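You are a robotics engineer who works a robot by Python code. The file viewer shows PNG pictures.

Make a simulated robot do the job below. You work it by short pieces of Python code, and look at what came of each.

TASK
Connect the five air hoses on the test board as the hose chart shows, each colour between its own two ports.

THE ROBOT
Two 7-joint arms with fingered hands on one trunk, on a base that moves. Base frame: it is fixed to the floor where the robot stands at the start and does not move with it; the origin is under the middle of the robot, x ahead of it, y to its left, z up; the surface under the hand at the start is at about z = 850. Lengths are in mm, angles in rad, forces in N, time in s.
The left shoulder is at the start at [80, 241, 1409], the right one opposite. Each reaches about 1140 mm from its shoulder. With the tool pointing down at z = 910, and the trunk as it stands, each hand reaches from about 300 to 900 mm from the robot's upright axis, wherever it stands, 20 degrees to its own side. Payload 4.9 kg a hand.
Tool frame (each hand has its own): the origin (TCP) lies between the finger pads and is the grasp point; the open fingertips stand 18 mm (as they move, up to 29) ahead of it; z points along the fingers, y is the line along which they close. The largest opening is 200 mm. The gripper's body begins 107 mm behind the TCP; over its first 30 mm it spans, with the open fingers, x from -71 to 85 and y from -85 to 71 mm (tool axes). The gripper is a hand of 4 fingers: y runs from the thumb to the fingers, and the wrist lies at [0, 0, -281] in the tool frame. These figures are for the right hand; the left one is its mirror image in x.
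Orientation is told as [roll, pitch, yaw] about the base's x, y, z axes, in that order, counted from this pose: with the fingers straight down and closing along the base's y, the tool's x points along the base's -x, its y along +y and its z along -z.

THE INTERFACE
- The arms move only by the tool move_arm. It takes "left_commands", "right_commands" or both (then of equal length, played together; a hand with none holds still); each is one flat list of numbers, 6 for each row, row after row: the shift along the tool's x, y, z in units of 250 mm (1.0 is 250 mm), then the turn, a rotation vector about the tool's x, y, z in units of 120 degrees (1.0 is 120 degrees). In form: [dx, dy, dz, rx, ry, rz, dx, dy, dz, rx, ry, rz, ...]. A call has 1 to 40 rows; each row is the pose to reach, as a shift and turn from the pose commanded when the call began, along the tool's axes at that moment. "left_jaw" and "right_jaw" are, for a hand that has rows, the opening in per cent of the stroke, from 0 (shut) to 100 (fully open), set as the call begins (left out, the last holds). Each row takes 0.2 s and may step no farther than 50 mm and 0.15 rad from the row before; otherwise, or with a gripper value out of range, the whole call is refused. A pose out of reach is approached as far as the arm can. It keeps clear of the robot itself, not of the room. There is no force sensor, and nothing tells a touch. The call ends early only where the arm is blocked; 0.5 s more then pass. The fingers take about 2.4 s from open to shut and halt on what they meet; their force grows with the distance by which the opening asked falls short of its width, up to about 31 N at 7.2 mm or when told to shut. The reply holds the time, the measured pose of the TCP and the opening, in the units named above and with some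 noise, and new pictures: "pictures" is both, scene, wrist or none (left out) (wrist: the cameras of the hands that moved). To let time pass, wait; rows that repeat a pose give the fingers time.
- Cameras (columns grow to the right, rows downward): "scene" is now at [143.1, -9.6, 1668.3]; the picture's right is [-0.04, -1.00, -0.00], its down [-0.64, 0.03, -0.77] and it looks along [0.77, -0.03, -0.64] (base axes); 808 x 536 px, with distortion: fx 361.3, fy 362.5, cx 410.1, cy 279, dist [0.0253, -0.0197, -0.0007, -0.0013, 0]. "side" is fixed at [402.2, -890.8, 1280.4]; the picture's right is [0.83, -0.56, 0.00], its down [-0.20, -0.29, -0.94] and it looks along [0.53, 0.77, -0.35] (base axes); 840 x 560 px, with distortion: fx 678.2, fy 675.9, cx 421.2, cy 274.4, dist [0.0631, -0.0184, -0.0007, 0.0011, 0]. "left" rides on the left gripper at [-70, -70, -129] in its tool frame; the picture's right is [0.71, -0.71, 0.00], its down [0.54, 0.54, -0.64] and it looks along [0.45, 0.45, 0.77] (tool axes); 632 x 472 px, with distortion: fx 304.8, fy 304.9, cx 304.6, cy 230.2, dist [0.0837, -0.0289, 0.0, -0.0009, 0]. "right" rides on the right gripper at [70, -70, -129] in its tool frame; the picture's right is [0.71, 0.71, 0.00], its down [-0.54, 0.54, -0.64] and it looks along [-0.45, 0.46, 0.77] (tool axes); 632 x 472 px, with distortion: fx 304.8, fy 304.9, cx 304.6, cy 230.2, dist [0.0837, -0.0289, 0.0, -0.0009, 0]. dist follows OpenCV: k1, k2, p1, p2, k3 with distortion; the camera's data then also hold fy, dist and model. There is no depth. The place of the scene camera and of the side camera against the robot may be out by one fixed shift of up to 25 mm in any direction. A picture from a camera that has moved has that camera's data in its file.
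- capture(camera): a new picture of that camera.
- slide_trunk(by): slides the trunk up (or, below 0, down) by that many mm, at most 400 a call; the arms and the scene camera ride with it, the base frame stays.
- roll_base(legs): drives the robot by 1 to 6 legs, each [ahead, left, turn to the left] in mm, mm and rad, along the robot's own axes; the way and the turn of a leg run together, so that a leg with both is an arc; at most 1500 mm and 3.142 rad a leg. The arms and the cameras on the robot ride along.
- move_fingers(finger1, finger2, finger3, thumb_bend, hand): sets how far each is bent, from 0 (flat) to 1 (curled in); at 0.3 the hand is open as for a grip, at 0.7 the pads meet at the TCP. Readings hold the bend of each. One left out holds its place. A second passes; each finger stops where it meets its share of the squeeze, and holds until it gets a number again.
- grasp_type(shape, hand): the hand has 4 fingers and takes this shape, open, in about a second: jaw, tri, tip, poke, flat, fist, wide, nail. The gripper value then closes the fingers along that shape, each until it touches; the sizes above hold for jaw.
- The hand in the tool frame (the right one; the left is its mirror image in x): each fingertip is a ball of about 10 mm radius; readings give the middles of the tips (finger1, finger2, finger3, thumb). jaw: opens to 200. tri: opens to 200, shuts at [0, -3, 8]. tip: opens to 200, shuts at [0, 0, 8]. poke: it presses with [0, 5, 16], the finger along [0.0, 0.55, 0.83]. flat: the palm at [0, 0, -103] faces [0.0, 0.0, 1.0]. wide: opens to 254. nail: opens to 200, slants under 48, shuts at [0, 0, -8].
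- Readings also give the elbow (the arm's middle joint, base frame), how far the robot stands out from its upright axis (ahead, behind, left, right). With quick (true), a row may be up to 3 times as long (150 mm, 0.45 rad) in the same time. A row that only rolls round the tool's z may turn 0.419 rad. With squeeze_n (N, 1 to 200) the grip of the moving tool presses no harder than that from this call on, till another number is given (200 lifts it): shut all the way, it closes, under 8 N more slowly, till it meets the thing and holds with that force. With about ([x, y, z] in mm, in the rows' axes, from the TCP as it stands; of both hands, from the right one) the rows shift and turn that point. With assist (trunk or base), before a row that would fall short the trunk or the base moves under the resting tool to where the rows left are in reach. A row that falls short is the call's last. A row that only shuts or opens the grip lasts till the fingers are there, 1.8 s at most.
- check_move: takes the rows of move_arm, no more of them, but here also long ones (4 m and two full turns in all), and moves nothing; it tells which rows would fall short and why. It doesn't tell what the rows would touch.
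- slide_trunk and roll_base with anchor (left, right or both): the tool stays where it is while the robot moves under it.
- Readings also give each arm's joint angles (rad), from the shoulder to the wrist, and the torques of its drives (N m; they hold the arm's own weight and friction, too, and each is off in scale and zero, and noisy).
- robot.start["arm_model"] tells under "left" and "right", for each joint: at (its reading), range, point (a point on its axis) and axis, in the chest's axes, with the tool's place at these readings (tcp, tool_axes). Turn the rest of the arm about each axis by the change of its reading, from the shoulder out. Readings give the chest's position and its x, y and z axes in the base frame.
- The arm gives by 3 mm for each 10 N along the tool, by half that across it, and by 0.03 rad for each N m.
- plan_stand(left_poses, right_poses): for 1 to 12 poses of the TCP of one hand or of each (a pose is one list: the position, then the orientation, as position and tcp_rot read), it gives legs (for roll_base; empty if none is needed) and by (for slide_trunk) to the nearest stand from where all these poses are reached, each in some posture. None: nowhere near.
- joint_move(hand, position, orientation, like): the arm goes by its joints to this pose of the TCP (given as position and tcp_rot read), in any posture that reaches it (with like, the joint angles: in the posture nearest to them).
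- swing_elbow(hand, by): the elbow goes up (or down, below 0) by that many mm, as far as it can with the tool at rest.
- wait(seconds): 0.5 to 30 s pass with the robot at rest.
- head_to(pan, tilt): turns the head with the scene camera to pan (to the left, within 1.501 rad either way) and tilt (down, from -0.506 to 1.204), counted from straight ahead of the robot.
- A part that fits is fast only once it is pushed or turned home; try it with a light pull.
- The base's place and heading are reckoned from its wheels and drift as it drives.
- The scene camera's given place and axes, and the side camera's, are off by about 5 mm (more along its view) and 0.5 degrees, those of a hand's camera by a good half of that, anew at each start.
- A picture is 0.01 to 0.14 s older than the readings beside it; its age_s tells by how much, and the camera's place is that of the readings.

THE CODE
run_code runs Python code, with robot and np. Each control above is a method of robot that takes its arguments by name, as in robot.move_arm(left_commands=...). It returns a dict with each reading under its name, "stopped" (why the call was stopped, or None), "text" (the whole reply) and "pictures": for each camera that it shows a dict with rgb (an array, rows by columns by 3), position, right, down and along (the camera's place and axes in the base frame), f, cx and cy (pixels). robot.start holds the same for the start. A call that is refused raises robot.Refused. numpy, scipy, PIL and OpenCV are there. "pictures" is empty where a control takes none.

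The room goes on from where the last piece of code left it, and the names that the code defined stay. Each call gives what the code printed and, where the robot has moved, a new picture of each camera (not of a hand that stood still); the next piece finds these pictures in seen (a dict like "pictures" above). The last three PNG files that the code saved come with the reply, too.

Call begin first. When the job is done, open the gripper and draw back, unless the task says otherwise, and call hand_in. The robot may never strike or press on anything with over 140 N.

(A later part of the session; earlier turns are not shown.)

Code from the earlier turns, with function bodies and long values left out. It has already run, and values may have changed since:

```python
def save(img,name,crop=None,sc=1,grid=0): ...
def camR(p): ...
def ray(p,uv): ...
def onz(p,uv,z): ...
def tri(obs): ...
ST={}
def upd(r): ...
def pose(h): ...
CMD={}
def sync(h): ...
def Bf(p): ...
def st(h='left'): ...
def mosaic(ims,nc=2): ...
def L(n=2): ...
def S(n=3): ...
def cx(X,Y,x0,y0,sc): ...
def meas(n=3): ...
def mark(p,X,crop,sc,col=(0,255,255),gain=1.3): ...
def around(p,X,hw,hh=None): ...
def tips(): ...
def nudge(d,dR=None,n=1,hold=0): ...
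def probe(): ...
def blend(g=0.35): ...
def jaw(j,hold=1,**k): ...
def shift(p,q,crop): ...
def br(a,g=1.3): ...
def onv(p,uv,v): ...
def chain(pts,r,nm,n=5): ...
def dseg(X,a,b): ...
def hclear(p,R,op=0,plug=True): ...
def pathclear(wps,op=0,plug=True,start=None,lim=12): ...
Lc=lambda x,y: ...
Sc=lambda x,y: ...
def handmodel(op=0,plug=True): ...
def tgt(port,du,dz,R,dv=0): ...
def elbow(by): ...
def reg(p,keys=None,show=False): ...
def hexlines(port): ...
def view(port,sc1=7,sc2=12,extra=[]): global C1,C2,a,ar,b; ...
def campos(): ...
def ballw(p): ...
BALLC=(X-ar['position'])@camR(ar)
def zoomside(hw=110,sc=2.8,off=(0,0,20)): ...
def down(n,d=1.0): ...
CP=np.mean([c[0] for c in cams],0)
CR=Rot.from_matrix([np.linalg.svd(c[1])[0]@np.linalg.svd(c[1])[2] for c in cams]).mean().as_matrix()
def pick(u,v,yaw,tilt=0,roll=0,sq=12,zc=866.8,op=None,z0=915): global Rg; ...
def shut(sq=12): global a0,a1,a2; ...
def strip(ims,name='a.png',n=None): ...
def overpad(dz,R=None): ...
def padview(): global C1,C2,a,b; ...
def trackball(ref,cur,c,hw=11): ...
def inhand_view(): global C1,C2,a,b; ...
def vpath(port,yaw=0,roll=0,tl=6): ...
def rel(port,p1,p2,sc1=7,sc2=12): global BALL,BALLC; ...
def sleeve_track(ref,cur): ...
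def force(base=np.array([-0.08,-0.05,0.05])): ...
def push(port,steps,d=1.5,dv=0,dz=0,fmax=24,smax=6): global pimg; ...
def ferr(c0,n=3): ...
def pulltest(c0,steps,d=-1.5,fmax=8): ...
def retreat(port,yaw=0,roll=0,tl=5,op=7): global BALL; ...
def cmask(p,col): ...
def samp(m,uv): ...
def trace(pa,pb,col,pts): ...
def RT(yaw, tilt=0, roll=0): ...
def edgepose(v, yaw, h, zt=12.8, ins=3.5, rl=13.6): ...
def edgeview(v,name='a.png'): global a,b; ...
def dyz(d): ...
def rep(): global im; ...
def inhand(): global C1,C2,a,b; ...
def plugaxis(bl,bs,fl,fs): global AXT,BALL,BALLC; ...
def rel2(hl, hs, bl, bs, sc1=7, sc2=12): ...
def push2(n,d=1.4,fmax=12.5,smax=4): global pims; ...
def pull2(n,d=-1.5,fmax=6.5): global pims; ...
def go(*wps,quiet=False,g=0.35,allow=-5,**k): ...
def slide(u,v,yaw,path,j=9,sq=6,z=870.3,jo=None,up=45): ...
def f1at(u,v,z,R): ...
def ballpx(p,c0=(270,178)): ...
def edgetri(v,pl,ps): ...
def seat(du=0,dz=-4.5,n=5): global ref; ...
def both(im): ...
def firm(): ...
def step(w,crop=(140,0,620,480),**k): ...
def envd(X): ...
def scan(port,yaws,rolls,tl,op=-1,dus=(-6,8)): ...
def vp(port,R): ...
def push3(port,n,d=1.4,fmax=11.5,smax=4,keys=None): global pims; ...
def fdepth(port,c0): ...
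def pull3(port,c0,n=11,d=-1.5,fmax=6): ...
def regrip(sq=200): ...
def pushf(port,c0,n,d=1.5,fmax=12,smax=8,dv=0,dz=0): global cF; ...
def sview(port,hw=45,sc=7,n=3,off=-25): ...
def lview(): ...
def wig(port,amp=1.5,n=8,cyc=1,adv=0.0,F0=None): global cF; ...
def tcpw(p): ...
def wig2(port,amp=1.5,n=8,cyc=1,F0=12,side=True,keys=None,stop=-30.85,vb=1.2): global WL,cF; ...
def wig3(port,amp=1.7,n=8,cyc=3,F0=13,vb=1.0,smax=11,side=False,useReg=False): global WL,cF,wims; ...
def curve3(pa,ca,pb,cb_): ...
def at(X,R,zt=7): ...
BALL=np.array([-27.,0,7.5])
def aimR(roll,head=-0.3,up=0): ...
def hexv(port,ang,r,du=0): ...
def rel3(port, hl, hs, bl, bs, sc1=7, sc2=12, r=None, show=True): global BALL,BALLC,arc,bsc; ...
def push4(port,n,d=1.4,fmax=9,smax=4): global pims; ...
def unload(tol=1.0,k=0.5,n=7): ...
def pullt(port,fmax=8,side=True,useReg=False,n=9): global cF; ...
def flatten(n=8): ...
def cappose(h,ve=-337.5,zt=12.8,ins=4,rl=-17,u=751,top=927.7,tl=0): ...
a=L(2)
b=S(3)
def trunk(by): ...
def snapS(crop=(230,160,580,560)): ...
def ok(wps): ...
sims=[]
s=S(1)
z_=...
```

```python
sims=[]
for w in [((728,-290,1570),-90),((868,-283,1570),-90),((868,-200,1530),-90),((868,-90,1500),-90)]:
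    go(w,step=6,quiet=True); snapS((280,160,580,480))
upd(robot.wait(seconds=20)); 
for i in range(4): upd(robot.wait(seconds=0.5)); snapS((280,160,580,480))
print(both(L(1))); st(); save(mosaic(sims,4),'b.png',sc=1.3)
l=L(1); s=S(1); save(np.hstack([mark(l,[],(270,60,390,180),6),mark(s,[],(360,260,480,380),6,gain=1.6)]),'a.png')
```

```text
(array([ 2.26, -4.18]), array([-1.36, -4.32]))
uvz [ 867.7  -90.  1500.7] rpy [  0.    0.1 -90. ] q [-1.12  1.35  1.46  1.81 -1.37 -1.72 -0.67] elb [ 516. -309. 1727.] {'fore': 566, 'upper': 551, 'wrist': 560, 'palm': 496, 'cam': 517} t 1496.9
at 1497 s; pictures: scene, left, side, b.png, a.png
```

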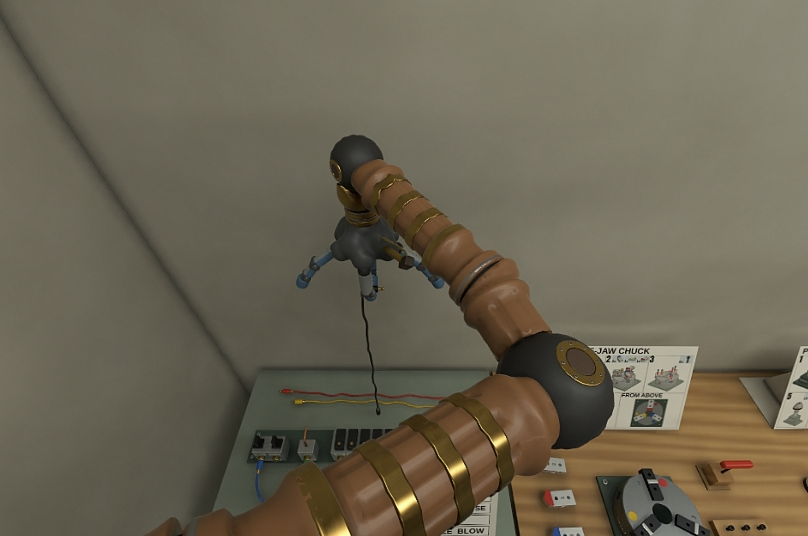

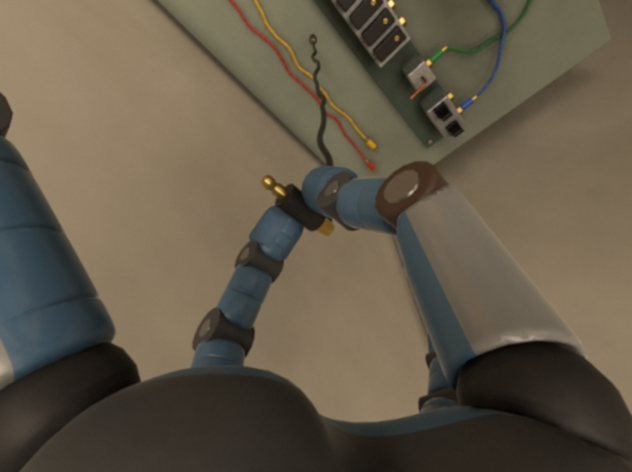

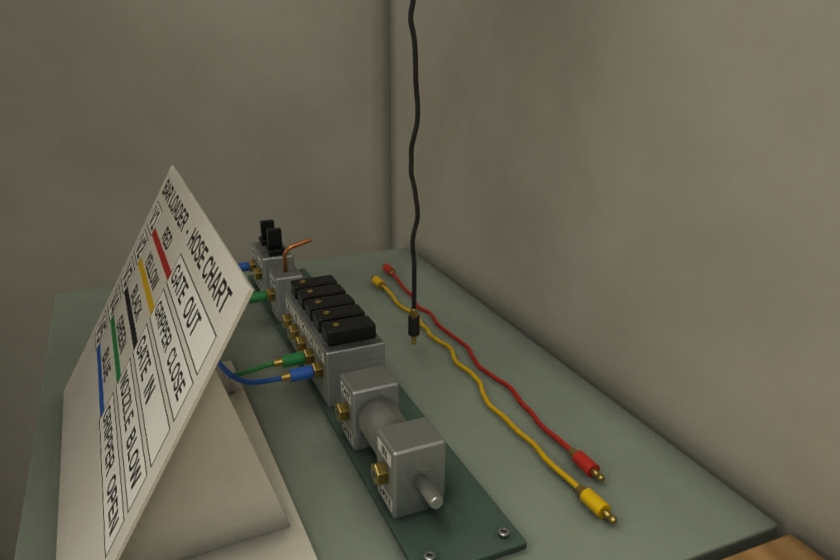

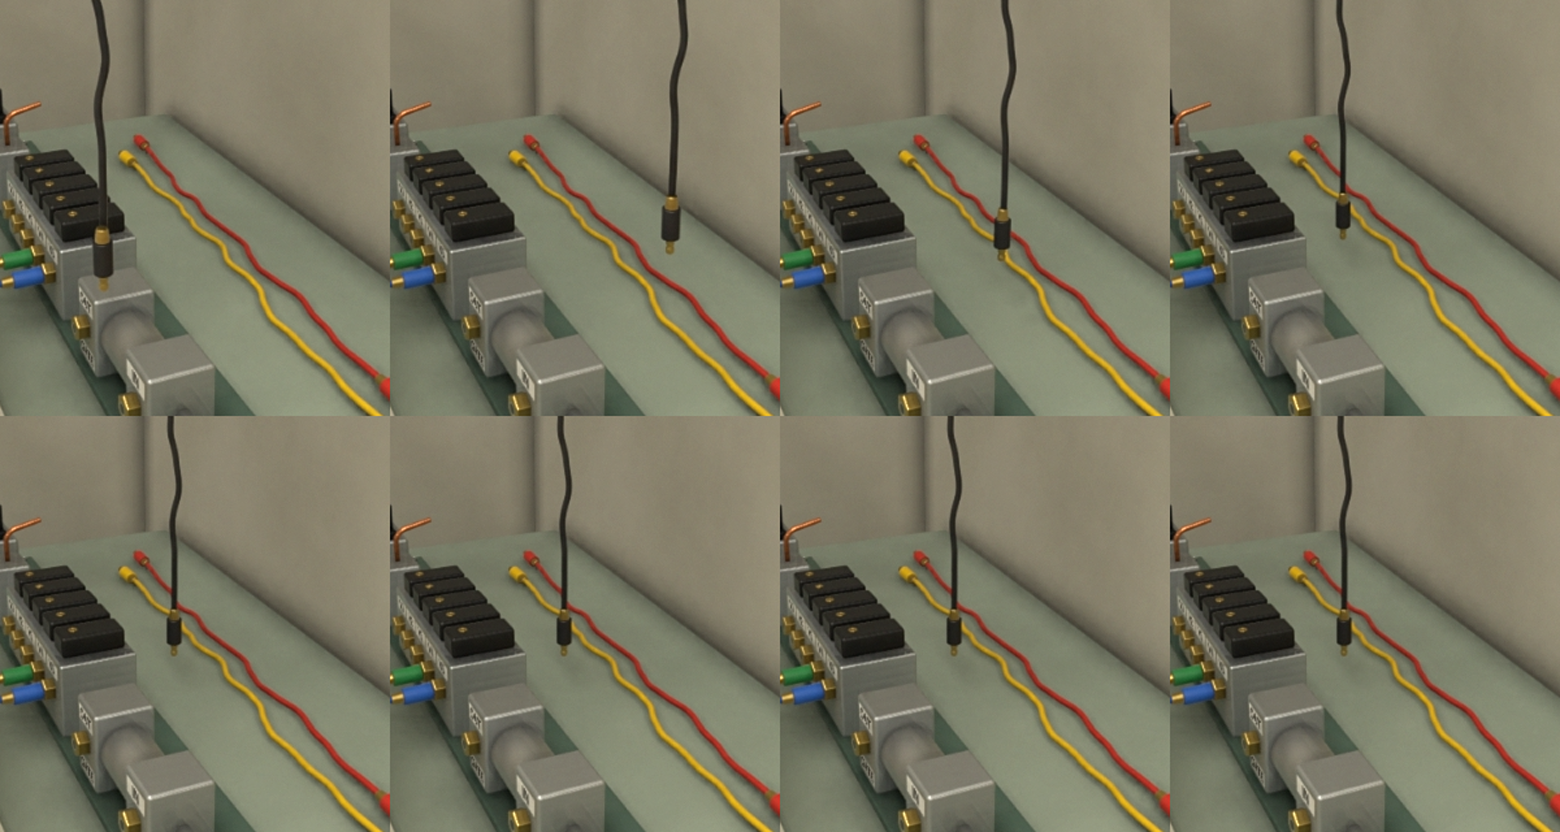

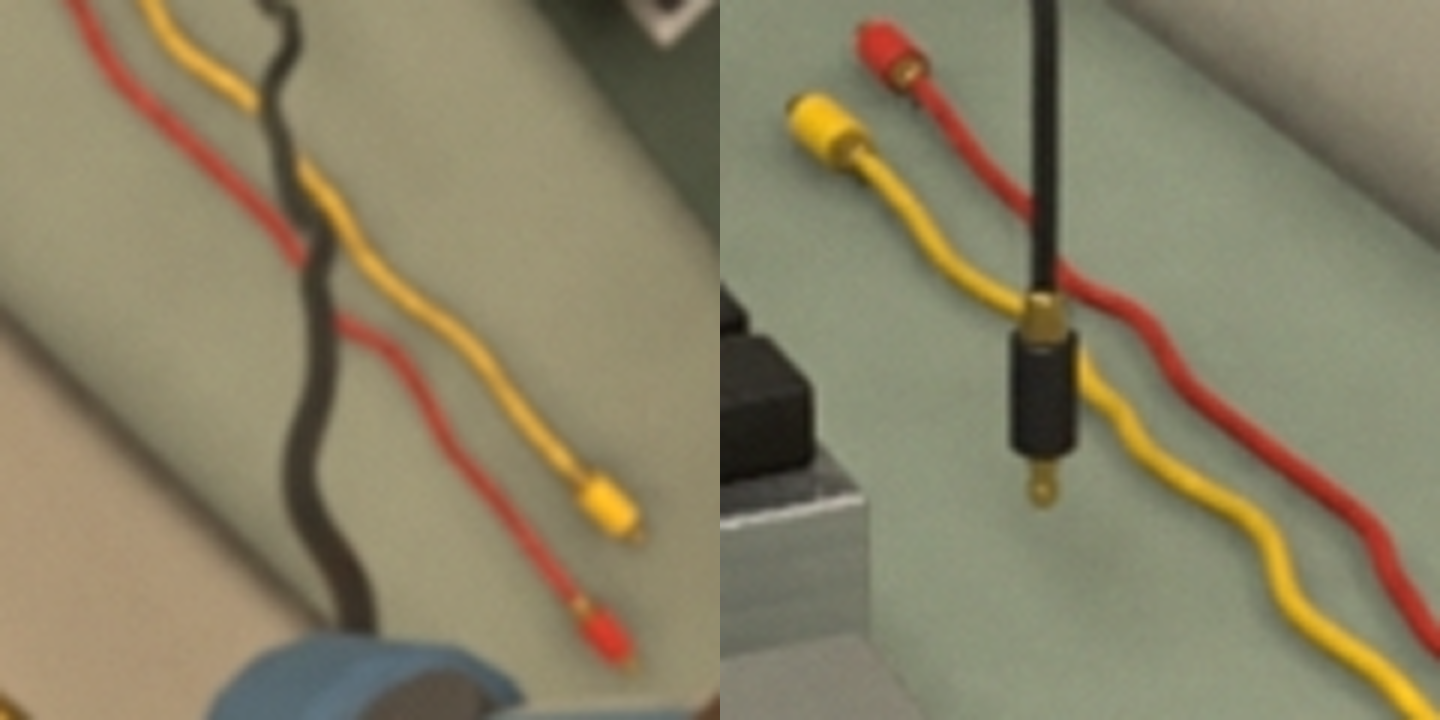

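```python
X,e=tri([(l,(313,38)),(s,(414,312.5))]); print(Bf(X).round(1),e, 'tip',Bf(onv(s,(413.7,344),Bf(X)[1])).round(1))
print(ST['text'].split('trunk travel')[1][:60])
go(((866,-10,1490),-90),step=4,quiet=True); upd(robot.wait(seconds=15))
l=L(1); s=S(1); save(np.hstack([mark(l,[],(270,0,390,120),6),mark(s,[],(340,250,460,370),6,gain=1.6)]),'a.png')
```

```text
[859.8 -73.9 927.1] [1.9, 1.9] tip [861.3 -73.9 882.3]
 left (down, up): [-838.0, 2.0]
robot x, y, heading: [174.6,
at 1516 s; pictures: scene, left, side, a.png
```

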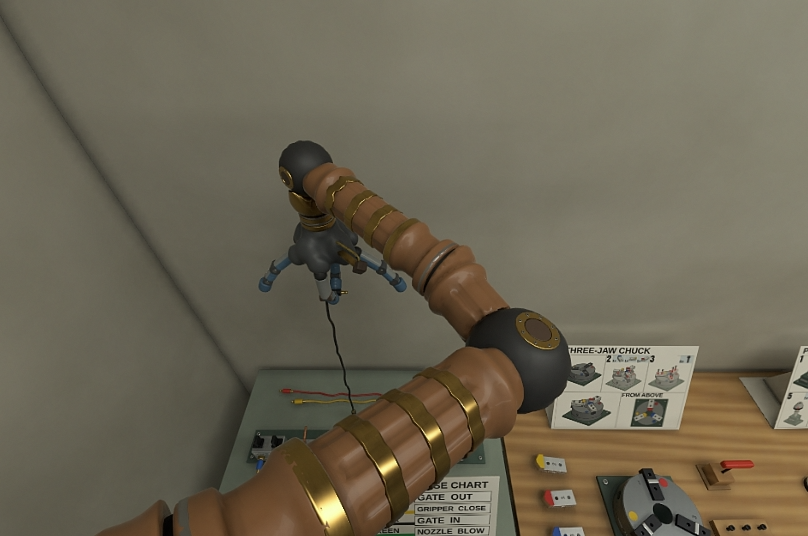

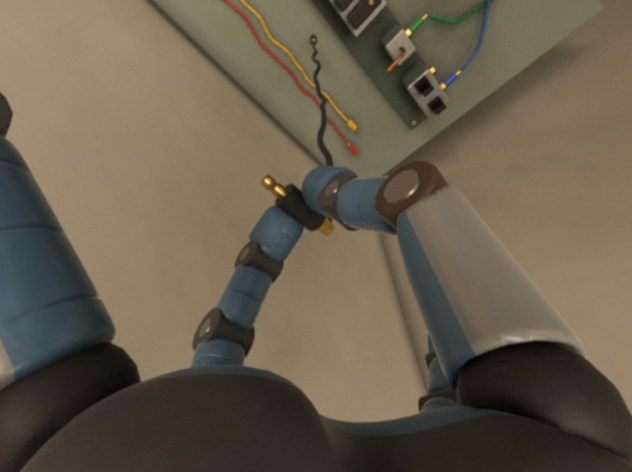

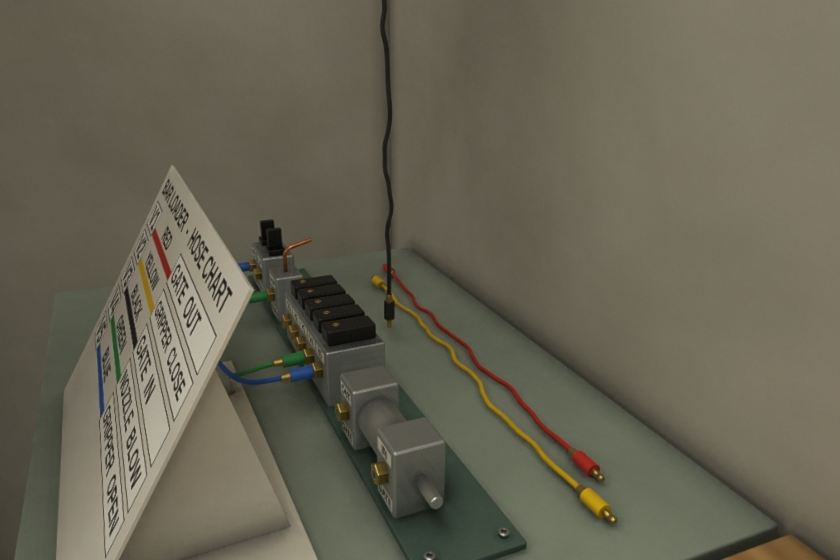

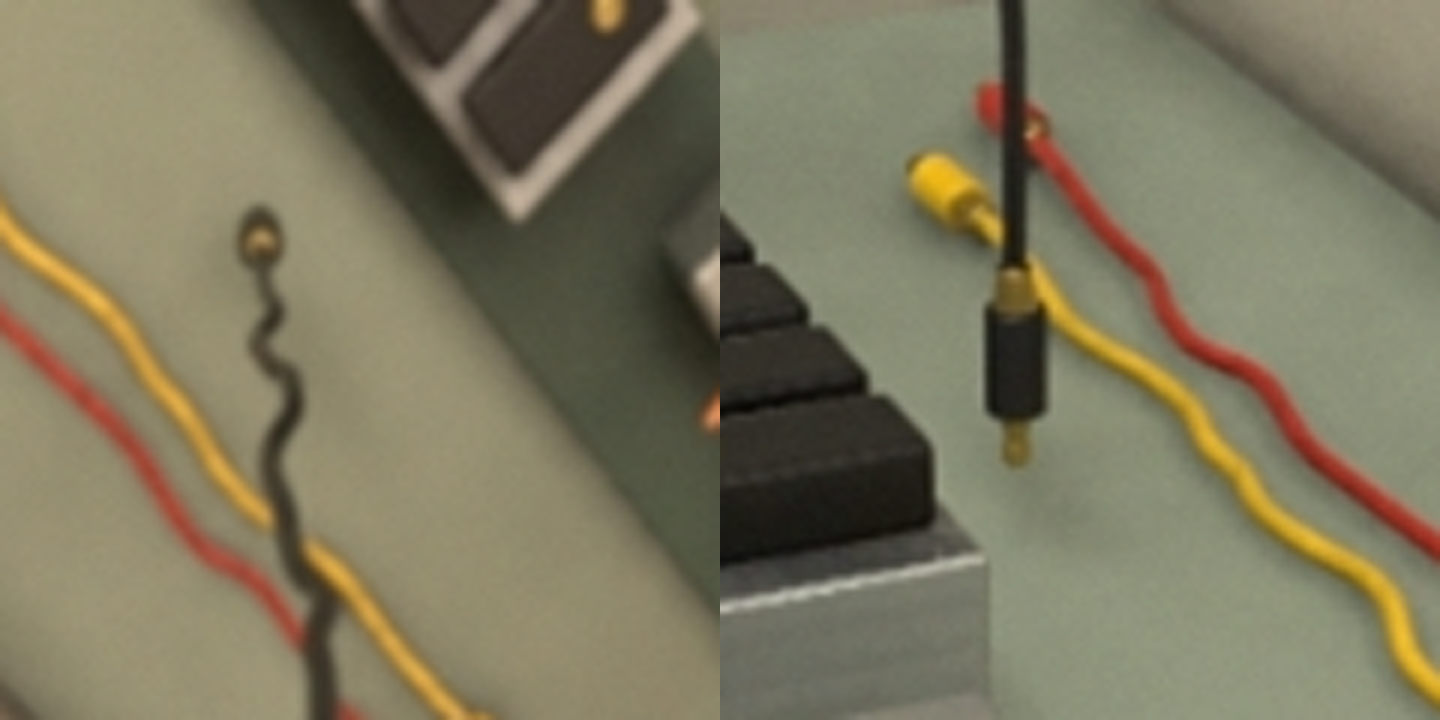

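```python
sims=[]; cr=(300,200,620,500)
go(((873,-8,1480),-90),step=3,quiet=True); upd(robot.wait(seconds=4))
go(((873,-10,1470),-90),step=3,quiet=True); snapS(cr)
for w in [((873,-50,1460),-90),((873,-110,1428),-90),((873,-200,1400),-90)]:
    go(w,step=6,quiet=True); snapS(cr)
go(((873,-300,1365),-90),step=8,quiet=True); snapS(cr)
go(((873,-340,1365),-90),step=8,quiet=True); trunk(-40); go(((873,-400,1325),-90),step=8,quiet=True); trunk(-45); snapS(cr)
print(both(L(1))); st(); save(mosaic(sims,3),'b.png',sc=1.6)
```

```text
trunk -40 [ 874.2 -338.8 1325.6] None
trunk -45 [ 871.6 -401.  1280. ] None
(array([ 1.92, -4.4 ]), array([-1.24, -4.7 ]))
uvz [ 871.6 -401.  1280. ] rpy [ -0.2  -0.1 -90.1] q [-1.25  1.3   1.57  1.17 -1.31 -1.47  0.06] elb [ 464. -328. 1614.] {'fore': 421, 'upper': 453, 'wrist': 372, 'palm': 314, 'cam': 329} t 1540.7
at 1541 s; pictures: scene, right, left, side, b.png
```

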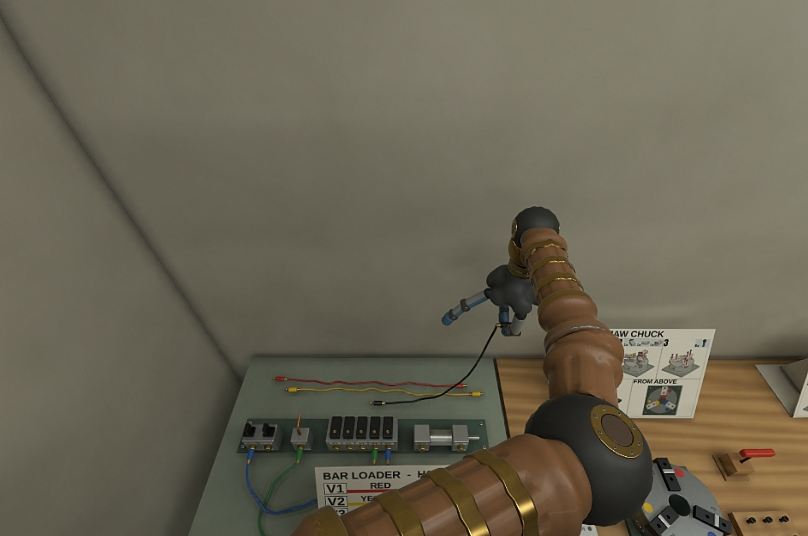

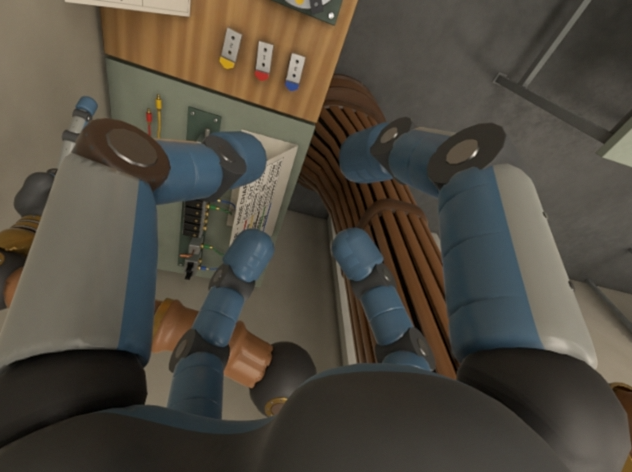

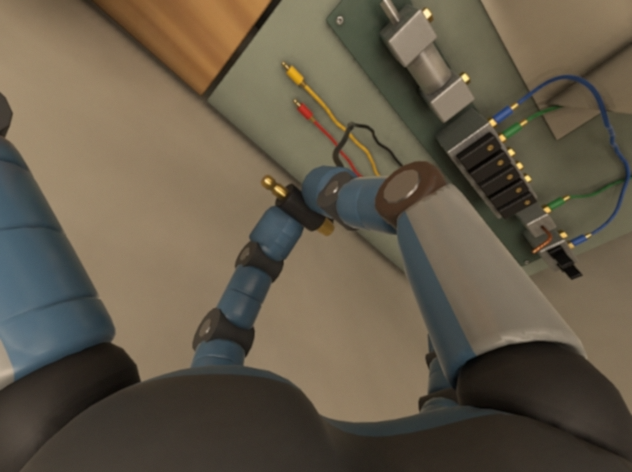

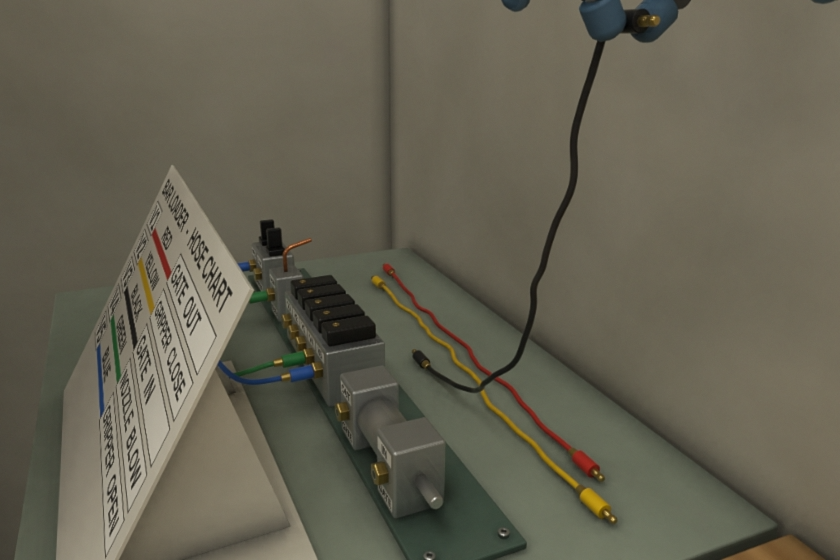

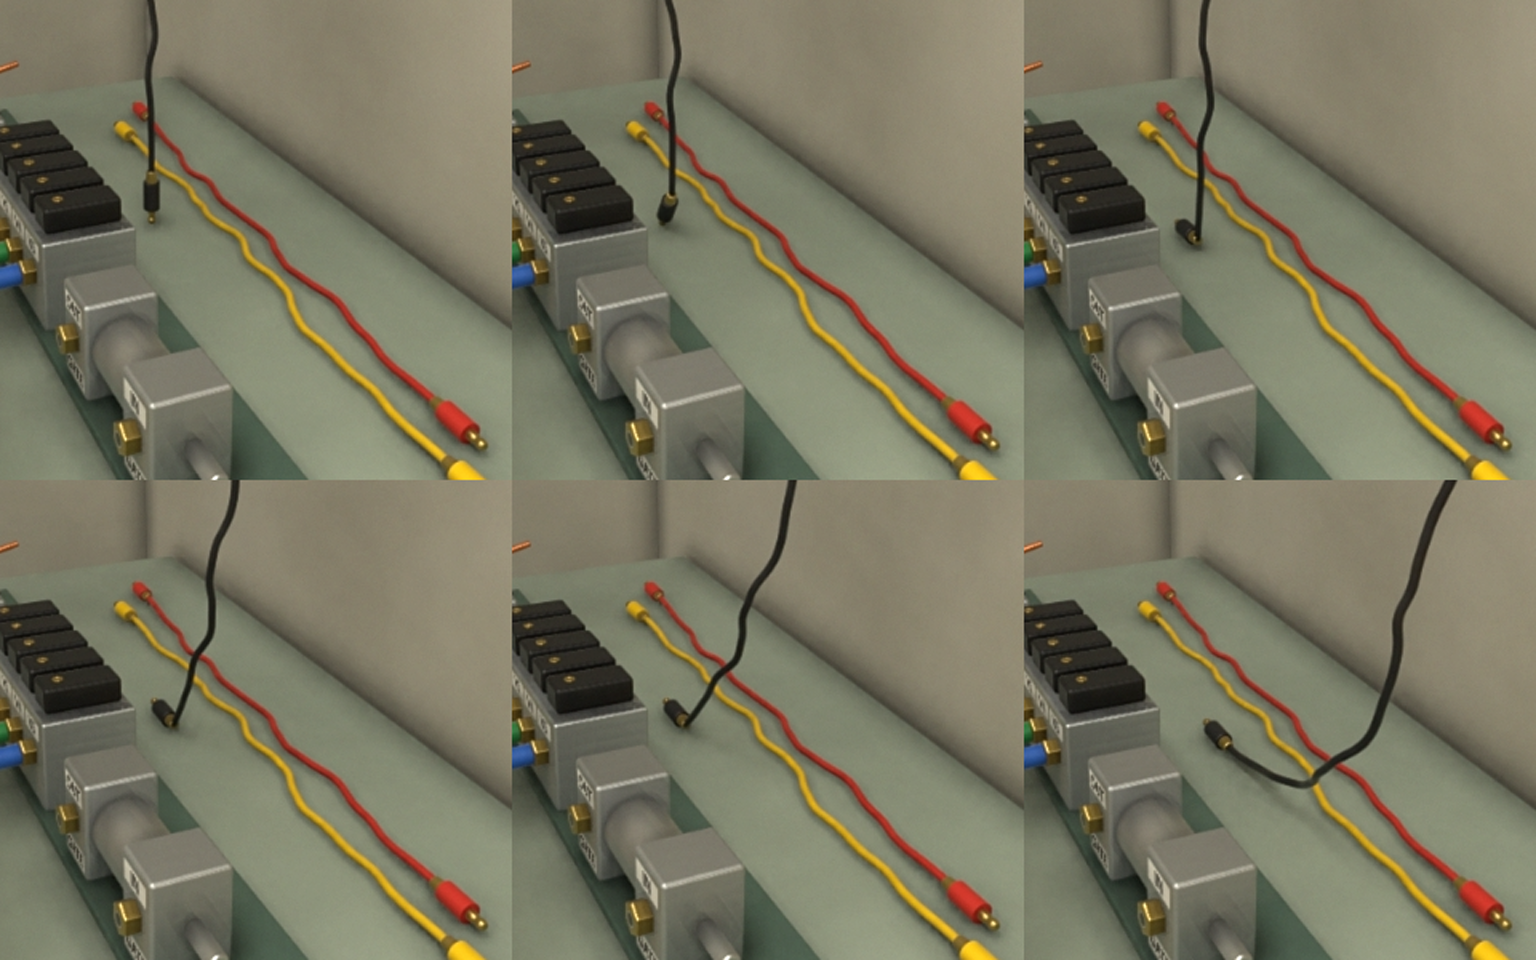

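```python
sims=[]; cr=(280,160,680,560)
go(((820,-425,1280),-70),step=8,quiet=True); trunk(-60); snapS(cr)
go(((770,-430,1235),-45),step=8,quiet=True); trunk(-60); snapS(cr)
print(ST['chest position'] if 'chest position' in ST else ST['text'].split('chest position')[1][:30]); st()
go(((760,-430,1200),-30),step=8,quiet=True); trunk(-50); go(((770,-430,1170),-20),step=8,quiet=True); trunk(-50); snapS(cr)
print(both(L(1))); st(); print(ST['text'].split('chest position')[1][:30]); save(mosaic(sims,3),'b.png',sc=1.3)
```

```text
trunk -60 [ 819.7 -425.2 1219.7] None
trunk -60 [ 768.7 -430.2 1175.7] None
[175.8, -214.8, 1618.0]
uvz [ 768.7 -430.2 1175.7] rpy [  0.2   0.1 -45.2] q [-1.5   1.29  1.59  1.42 -1.3  -1.51  0.84] elb [ 359. -361. 1492.] {'fore': 302, 'upper': 390, 'wrist': 231, 'palm': 171, 'cam': 254} t 1547.7
STOPPED: stopped in row 4 (left hand): the arm was blocked (arm near the other arm); the commanded pose is now the measured one
!! short 11.0 0.076 avel left (down, up): [-632.0, 208.0]
robot x, y, heading: [174.6, -206.5, -0.17]
stands out: [687.0, 300.0, 316.0, 766.0]
chest position: [176.5, -213.7, 1613.9]
chest axes: [[0.986, -0.167, -0.0023], [0.167, 0.986, 0.0043], [0.0016, -0.0046, 1.0]]
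head pan, tilt: [-0.002, 0.799]
stopped in row 4 (left hand): the arm was blocked (arm near the other arm); the commanded pose is now the measured one
Traceback (most recent call last):
  File "code231", line 5, in <module>
    go(((760,-430,1200),-30),step=8,quiet=True); trunk(-50); go(((770,-430,1170),-20),step=8,quiet=True); trunk(-50); snapS(cr)
    ~~^^^^^^^^^^^^^^^^^^^^^^^^^^^^^^^^^^^^^^^^^
  File "code122", line 12, in go
    must(mv('left',w,**k)); blend(g)
    ~~~~^^^^^^^^^^^^^^^^^^
  File "code14", line 4, in must
    if not ok: raise Halt('move fell short')
               ^^^^^^^^^^^^^^^^^^^^^^^^^^^^^
Halt: move fell short
at 1549 s; pictures: scene, right, left, side
```

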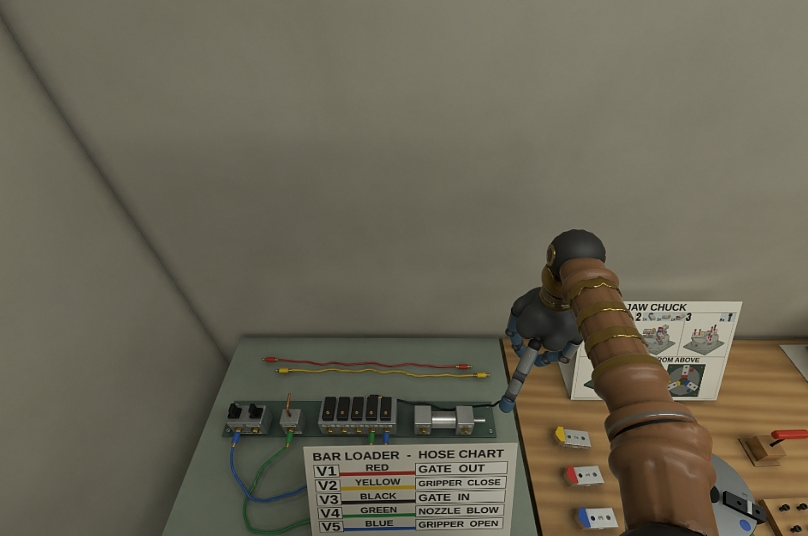

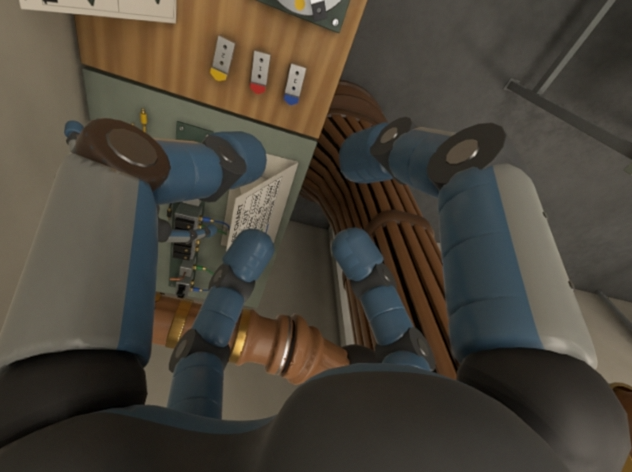

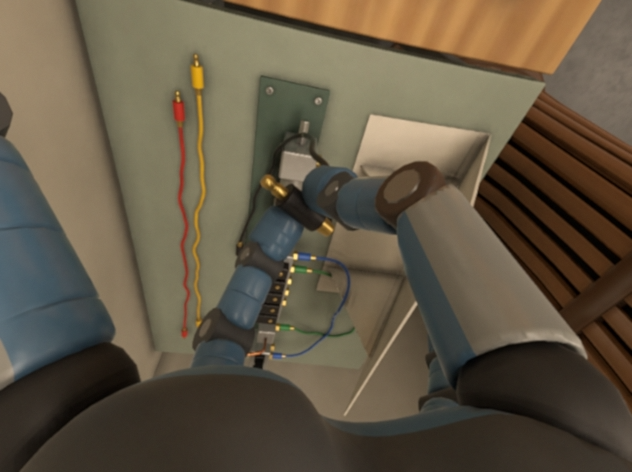

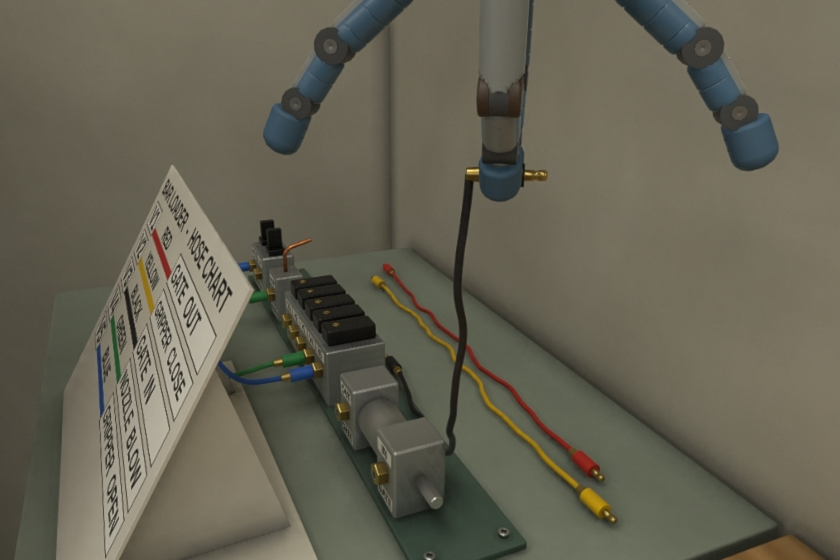

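```python
sync('left'); st(); s=S(2); print('far plug',Bf(onz(s,(393,363),858)).round())
inhand()
Rt=RT(0,0,-4)
ok([((765,-420,1100),-20),((750,-400,1020),0),((700,-380,960),Rt),((690,-330,930),Rt),((684,-316,904),Rt),((706,-316,904),Rt)])
ok([((790,-380,1100),-20),((750,-330,1020),0),((700,-320,960),Rt),((684,-316,904),Rt),((706,-316,904),Rt)])
print(Bf(np.array(ST['right_elbow'])),Bf(np.array(ST['chest position'])))
```

```text
uvz [ 766.5 -428.9 1191.1] rpy [ -0.1  -0.2 -34.3] q [-1.52  1.31  1.58  1.46 -1.31 -1.53  1.02] elb [ 353. -363. 1500.] {'fore': 314, 'upper': 398, 'wrist': 240, 'palm': 180, 'cam': 270} t 1548.9
far plug [834. -69. 858.]
(473, 154, 523, 204)
[[765, -420, 1100], [750, -400, 1020], [700, -380, 960], [690, -330, 930], [684, -316, 904], [706, -316, 904]] every row is in reach
[[790, -380, 1100], [750, -330, 1020], [700, -320, 960], [684, -316, 904], [706, -316, 904]] every row is in reach
[ 202.483 -848.421 1688.6  ] [ 210.613 -180.172 1613.9  ]
at 1549 s; pictures: scene, side, a.png
```

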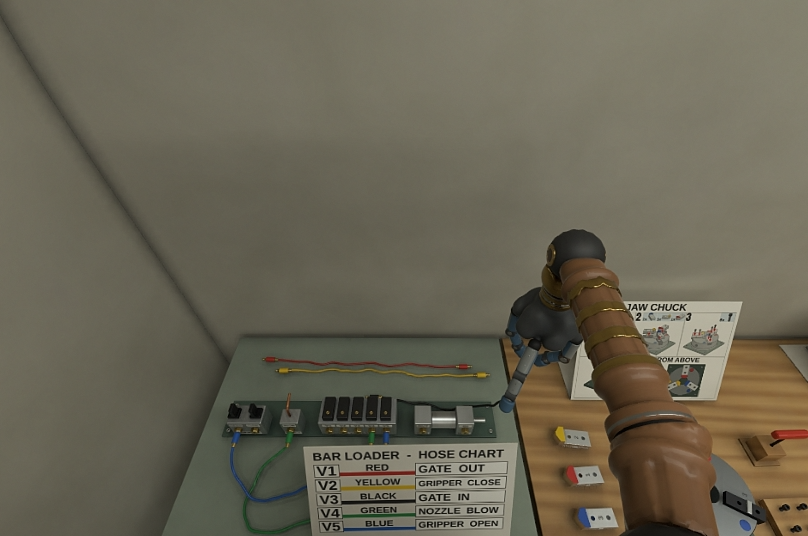

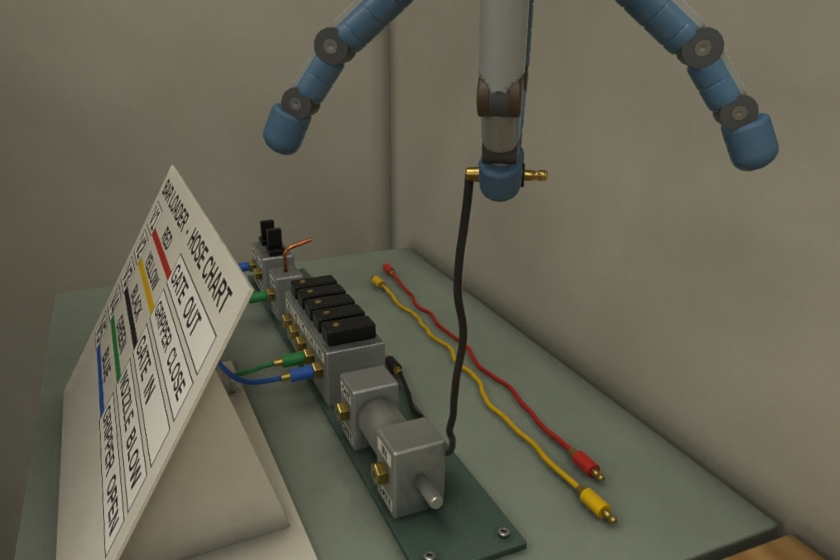

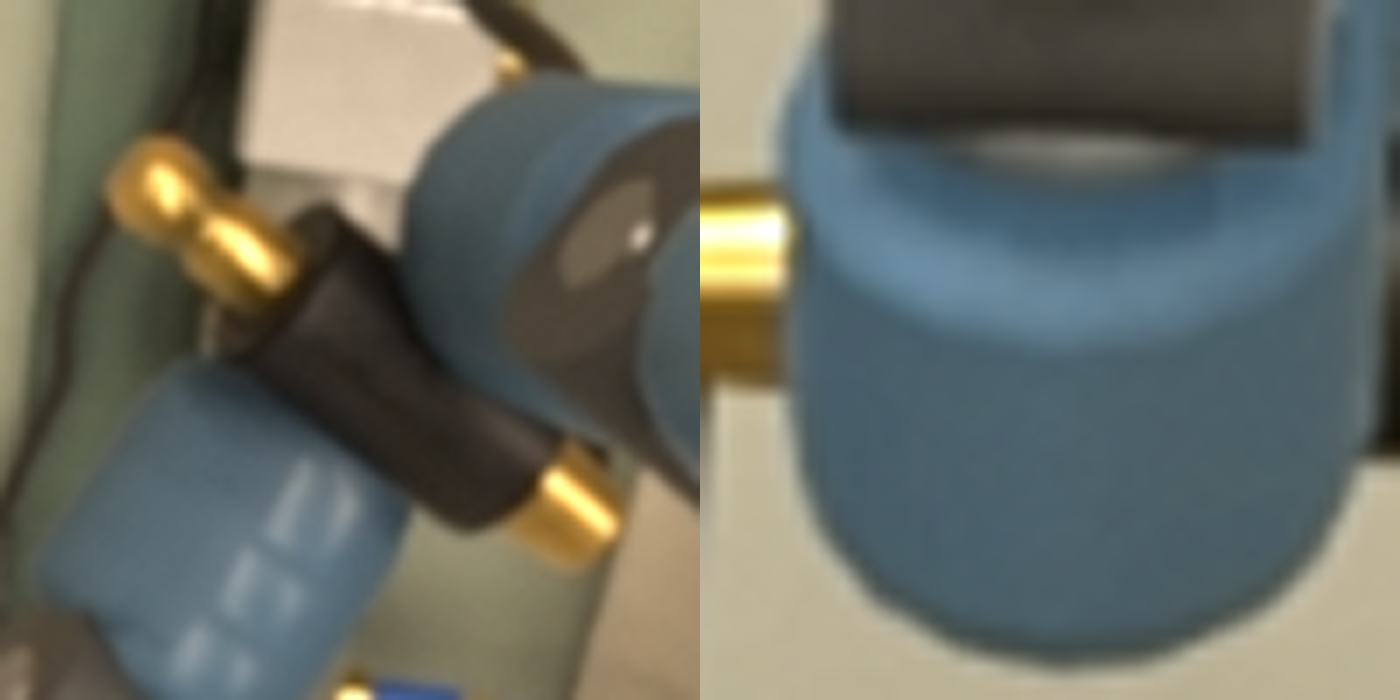

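```python
def inhand(hw=None):
    global a,b,C1,C2,SC2
    a=L(3);b=S(6); C1=(245,155,345,255); X=pose('left')[0]+[0,0,-8]; dist=(X-b['position'])@b['along']
    hw=hw or min((25,35,50,70),key=lambda h:abs(h-38*678/dist)); SC2=350/hw; C2=around(b,X,hw)
    save(np.hstack([mark(a,[],C1,7,gain=1.4),mark(b,[],C2,SC2,gain=1.6)]),'a.png');print(C2,SC2)
def plugaxis(bl,bs,fl,fs):
    global BALL,AXT,BALLC
    P=[]
    for l_,s_ in ((bl,bs),(fl,fs)):
        u1=cx(l_[0],l_[1],C1[0],C1[1],7);u2=cx(s_[0]-700,s_[1],C2[0],C2[1],SC2)
        X,e=tri([(a,u1),(b,u2)]); o,dd=ray(a,u1); X=o+dd*((X-o)@dd)
        P.append(CP+CR@((X-a['position'])@camR(a))); print(P[-1].round(2),e)
    BALL=P[0]; AXT=(P[0]-P[1]); print('len',np.linalg.norm(AXT).round(1)); AXT/=np.linalg.norm(AXT)
    print('pitch(up+) %.1f yaw(+y) %.1f'%(np.degrees(np.arcsin(-AXT[2])),np.degrees(np.arcsin(AXT[1]))))
sims=[]; cr=(280,160,680,560)
for w in [((780,-420,1130),-25),((790,-400,1060),-15)]: step(w,crop=cr,step=10)
save(mosaic(sims,2),'b.png',sc=1.3); inhand()
```

```text
(array([ 1.22, -5.09]), array([-0.97, -4.2 ])) [-0.5  0.4 -0. ] {'fore': 264, 'upper': 367, 'wrist': 199, 'palm': 143, 'cam': 246} [ 367. -352. 1472.]
(array([ 1.37, -4.72]), array([-0.82, -3.8 ])) [ 0.1 -0.4  0. ] {'fore': 208, 'upper': 331, 'wrist': 159, 'palm': 112, 'cam': 226} [ 385. -336. 1445.]
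(447, 290, 547, 390) 7.0
at 1553 s; pictures: scene, left, side, b.png, a.png
```

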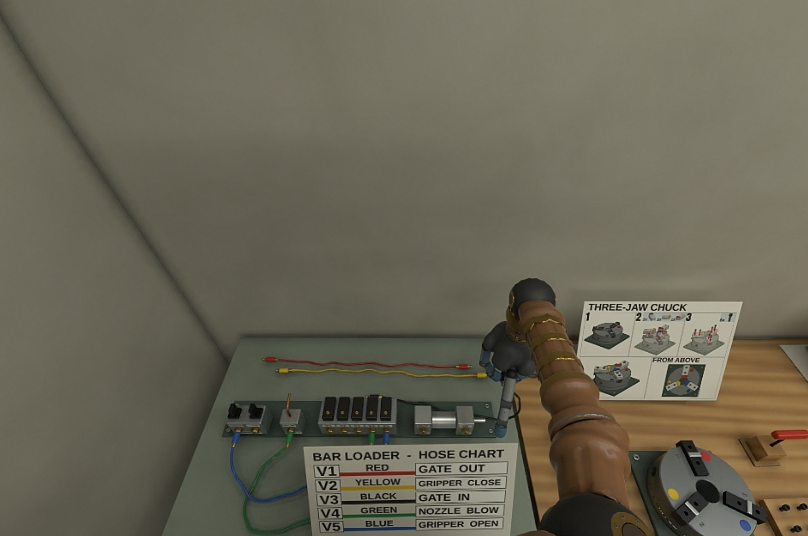

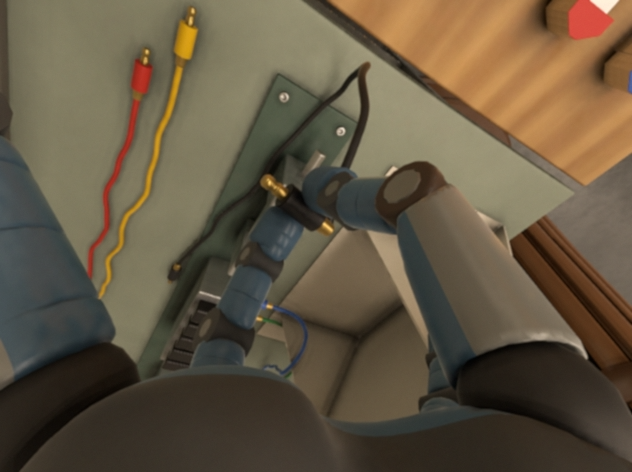

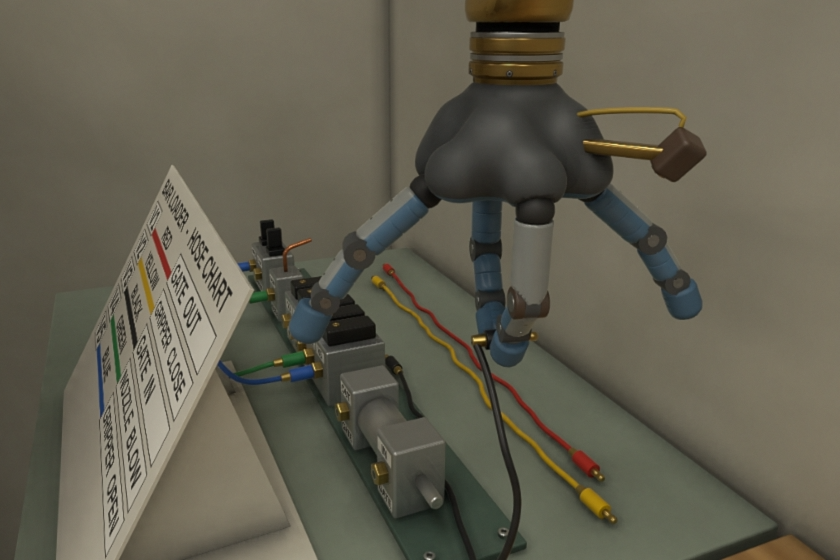

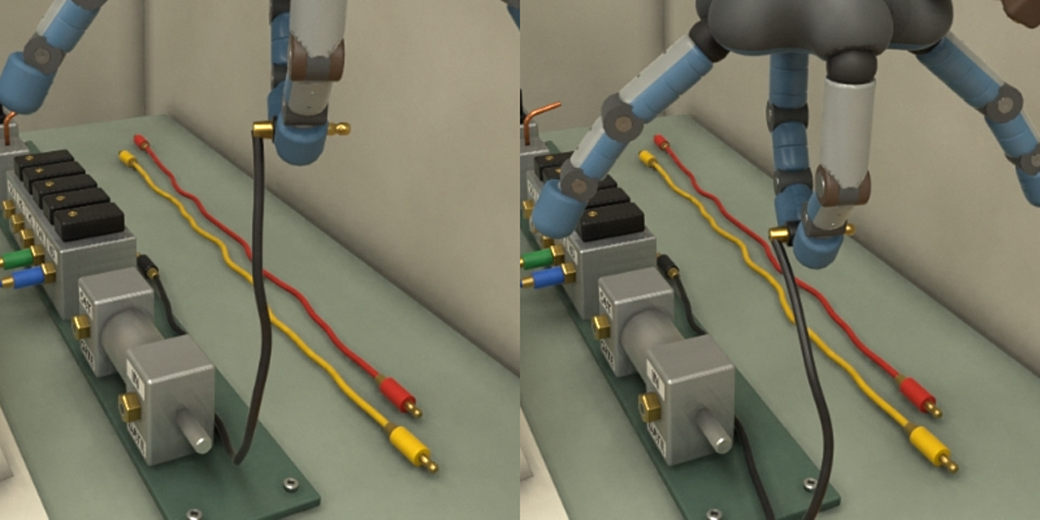

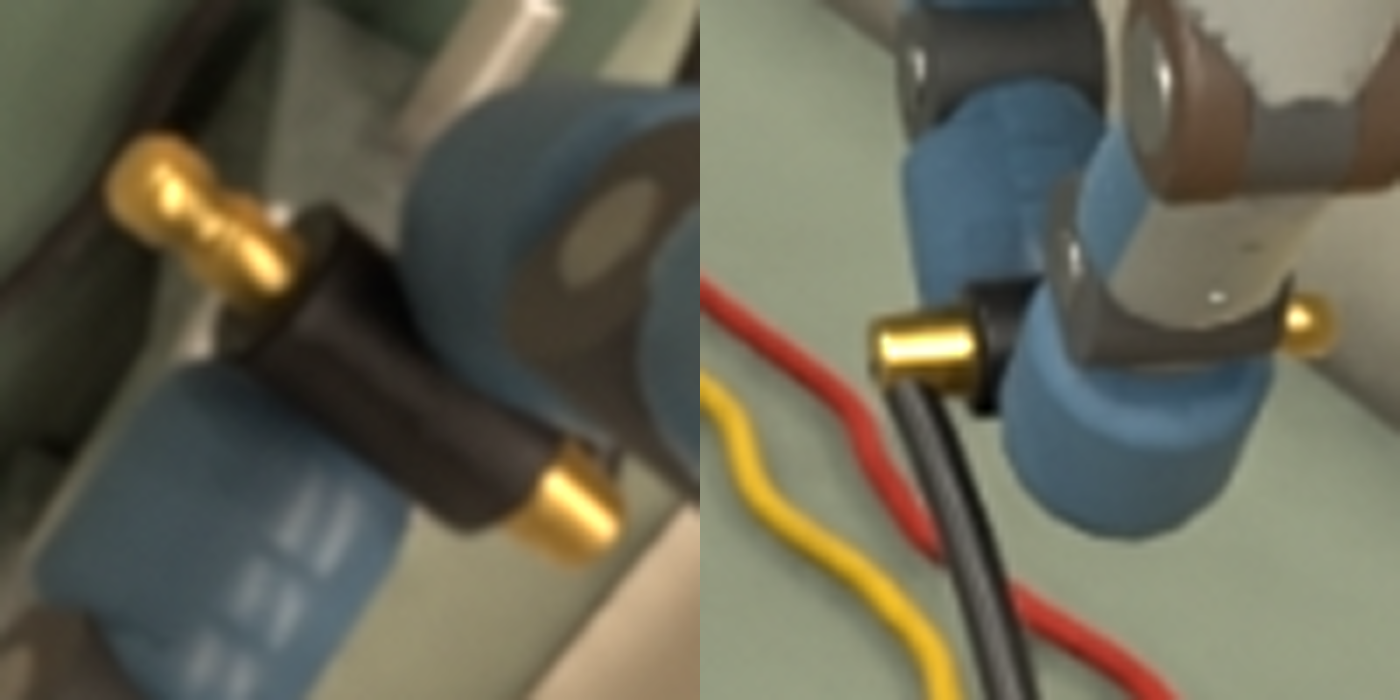

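```python
plugaxis((160,187),(1304,324),(568,508),(925,352))
sims=[]; cr=(330,260,680,560)
pth=[((850,-410,1150),-45),((895,-405,1230),-70),((900,-400,1285),-80)]
print(pathclear(pth,lim=25)); 
if ok(pth):
    for w in pth: step(w,crop=cr,step=10)
upd(robot.wait(seconds=2)); snapS(cr)
save(mosaic(sims,2),'b.png',sc=1.8)
```

```text
[-26.64  -0.73   3.16] [1.2, 1.2]
[15.12 -1.93  1.92] [1.4, 1.4]
len 41.8
pitch(up+) -1.7 yaw(+y) 1.6
[ 850 -410 1150] {}
[ 895 -405 1230] {}
[ 900 -400 1285] {}
41.52789319260356
[[850, -410, 1150], [895, -405, 1230], [900, -400, 1285]] every row is in reach
(array([ 2.15, -3.95]), array([-0.66, -3.65])) [-0.8  0.3 -0. ] {'fore': 287, 'upper': 336, 'wrist': 261, 'palm': 209, 'cam': 281} [ 443. -330. 1479.]
(array([ 1.64, -5.09]), array([-0.77, -4.38])) [-0.4  0.2 -0. ] {'fore': 349, 'upper': 357, 'wrist': 351, 'palm': 295, 'cam': 330} [ 482. -326. 1515.]
(array([ 2.04, -4.09]), array([-0.96, -4.19])) [-0.6  0.1 -0. ] {'fore': 382, 'upper': 379, 'wrist': 395, 'palm': 337, 'cam': 360} [ 487. -332. 1545.]
at 1563 s; pictures: scene, left, side, b.png
```

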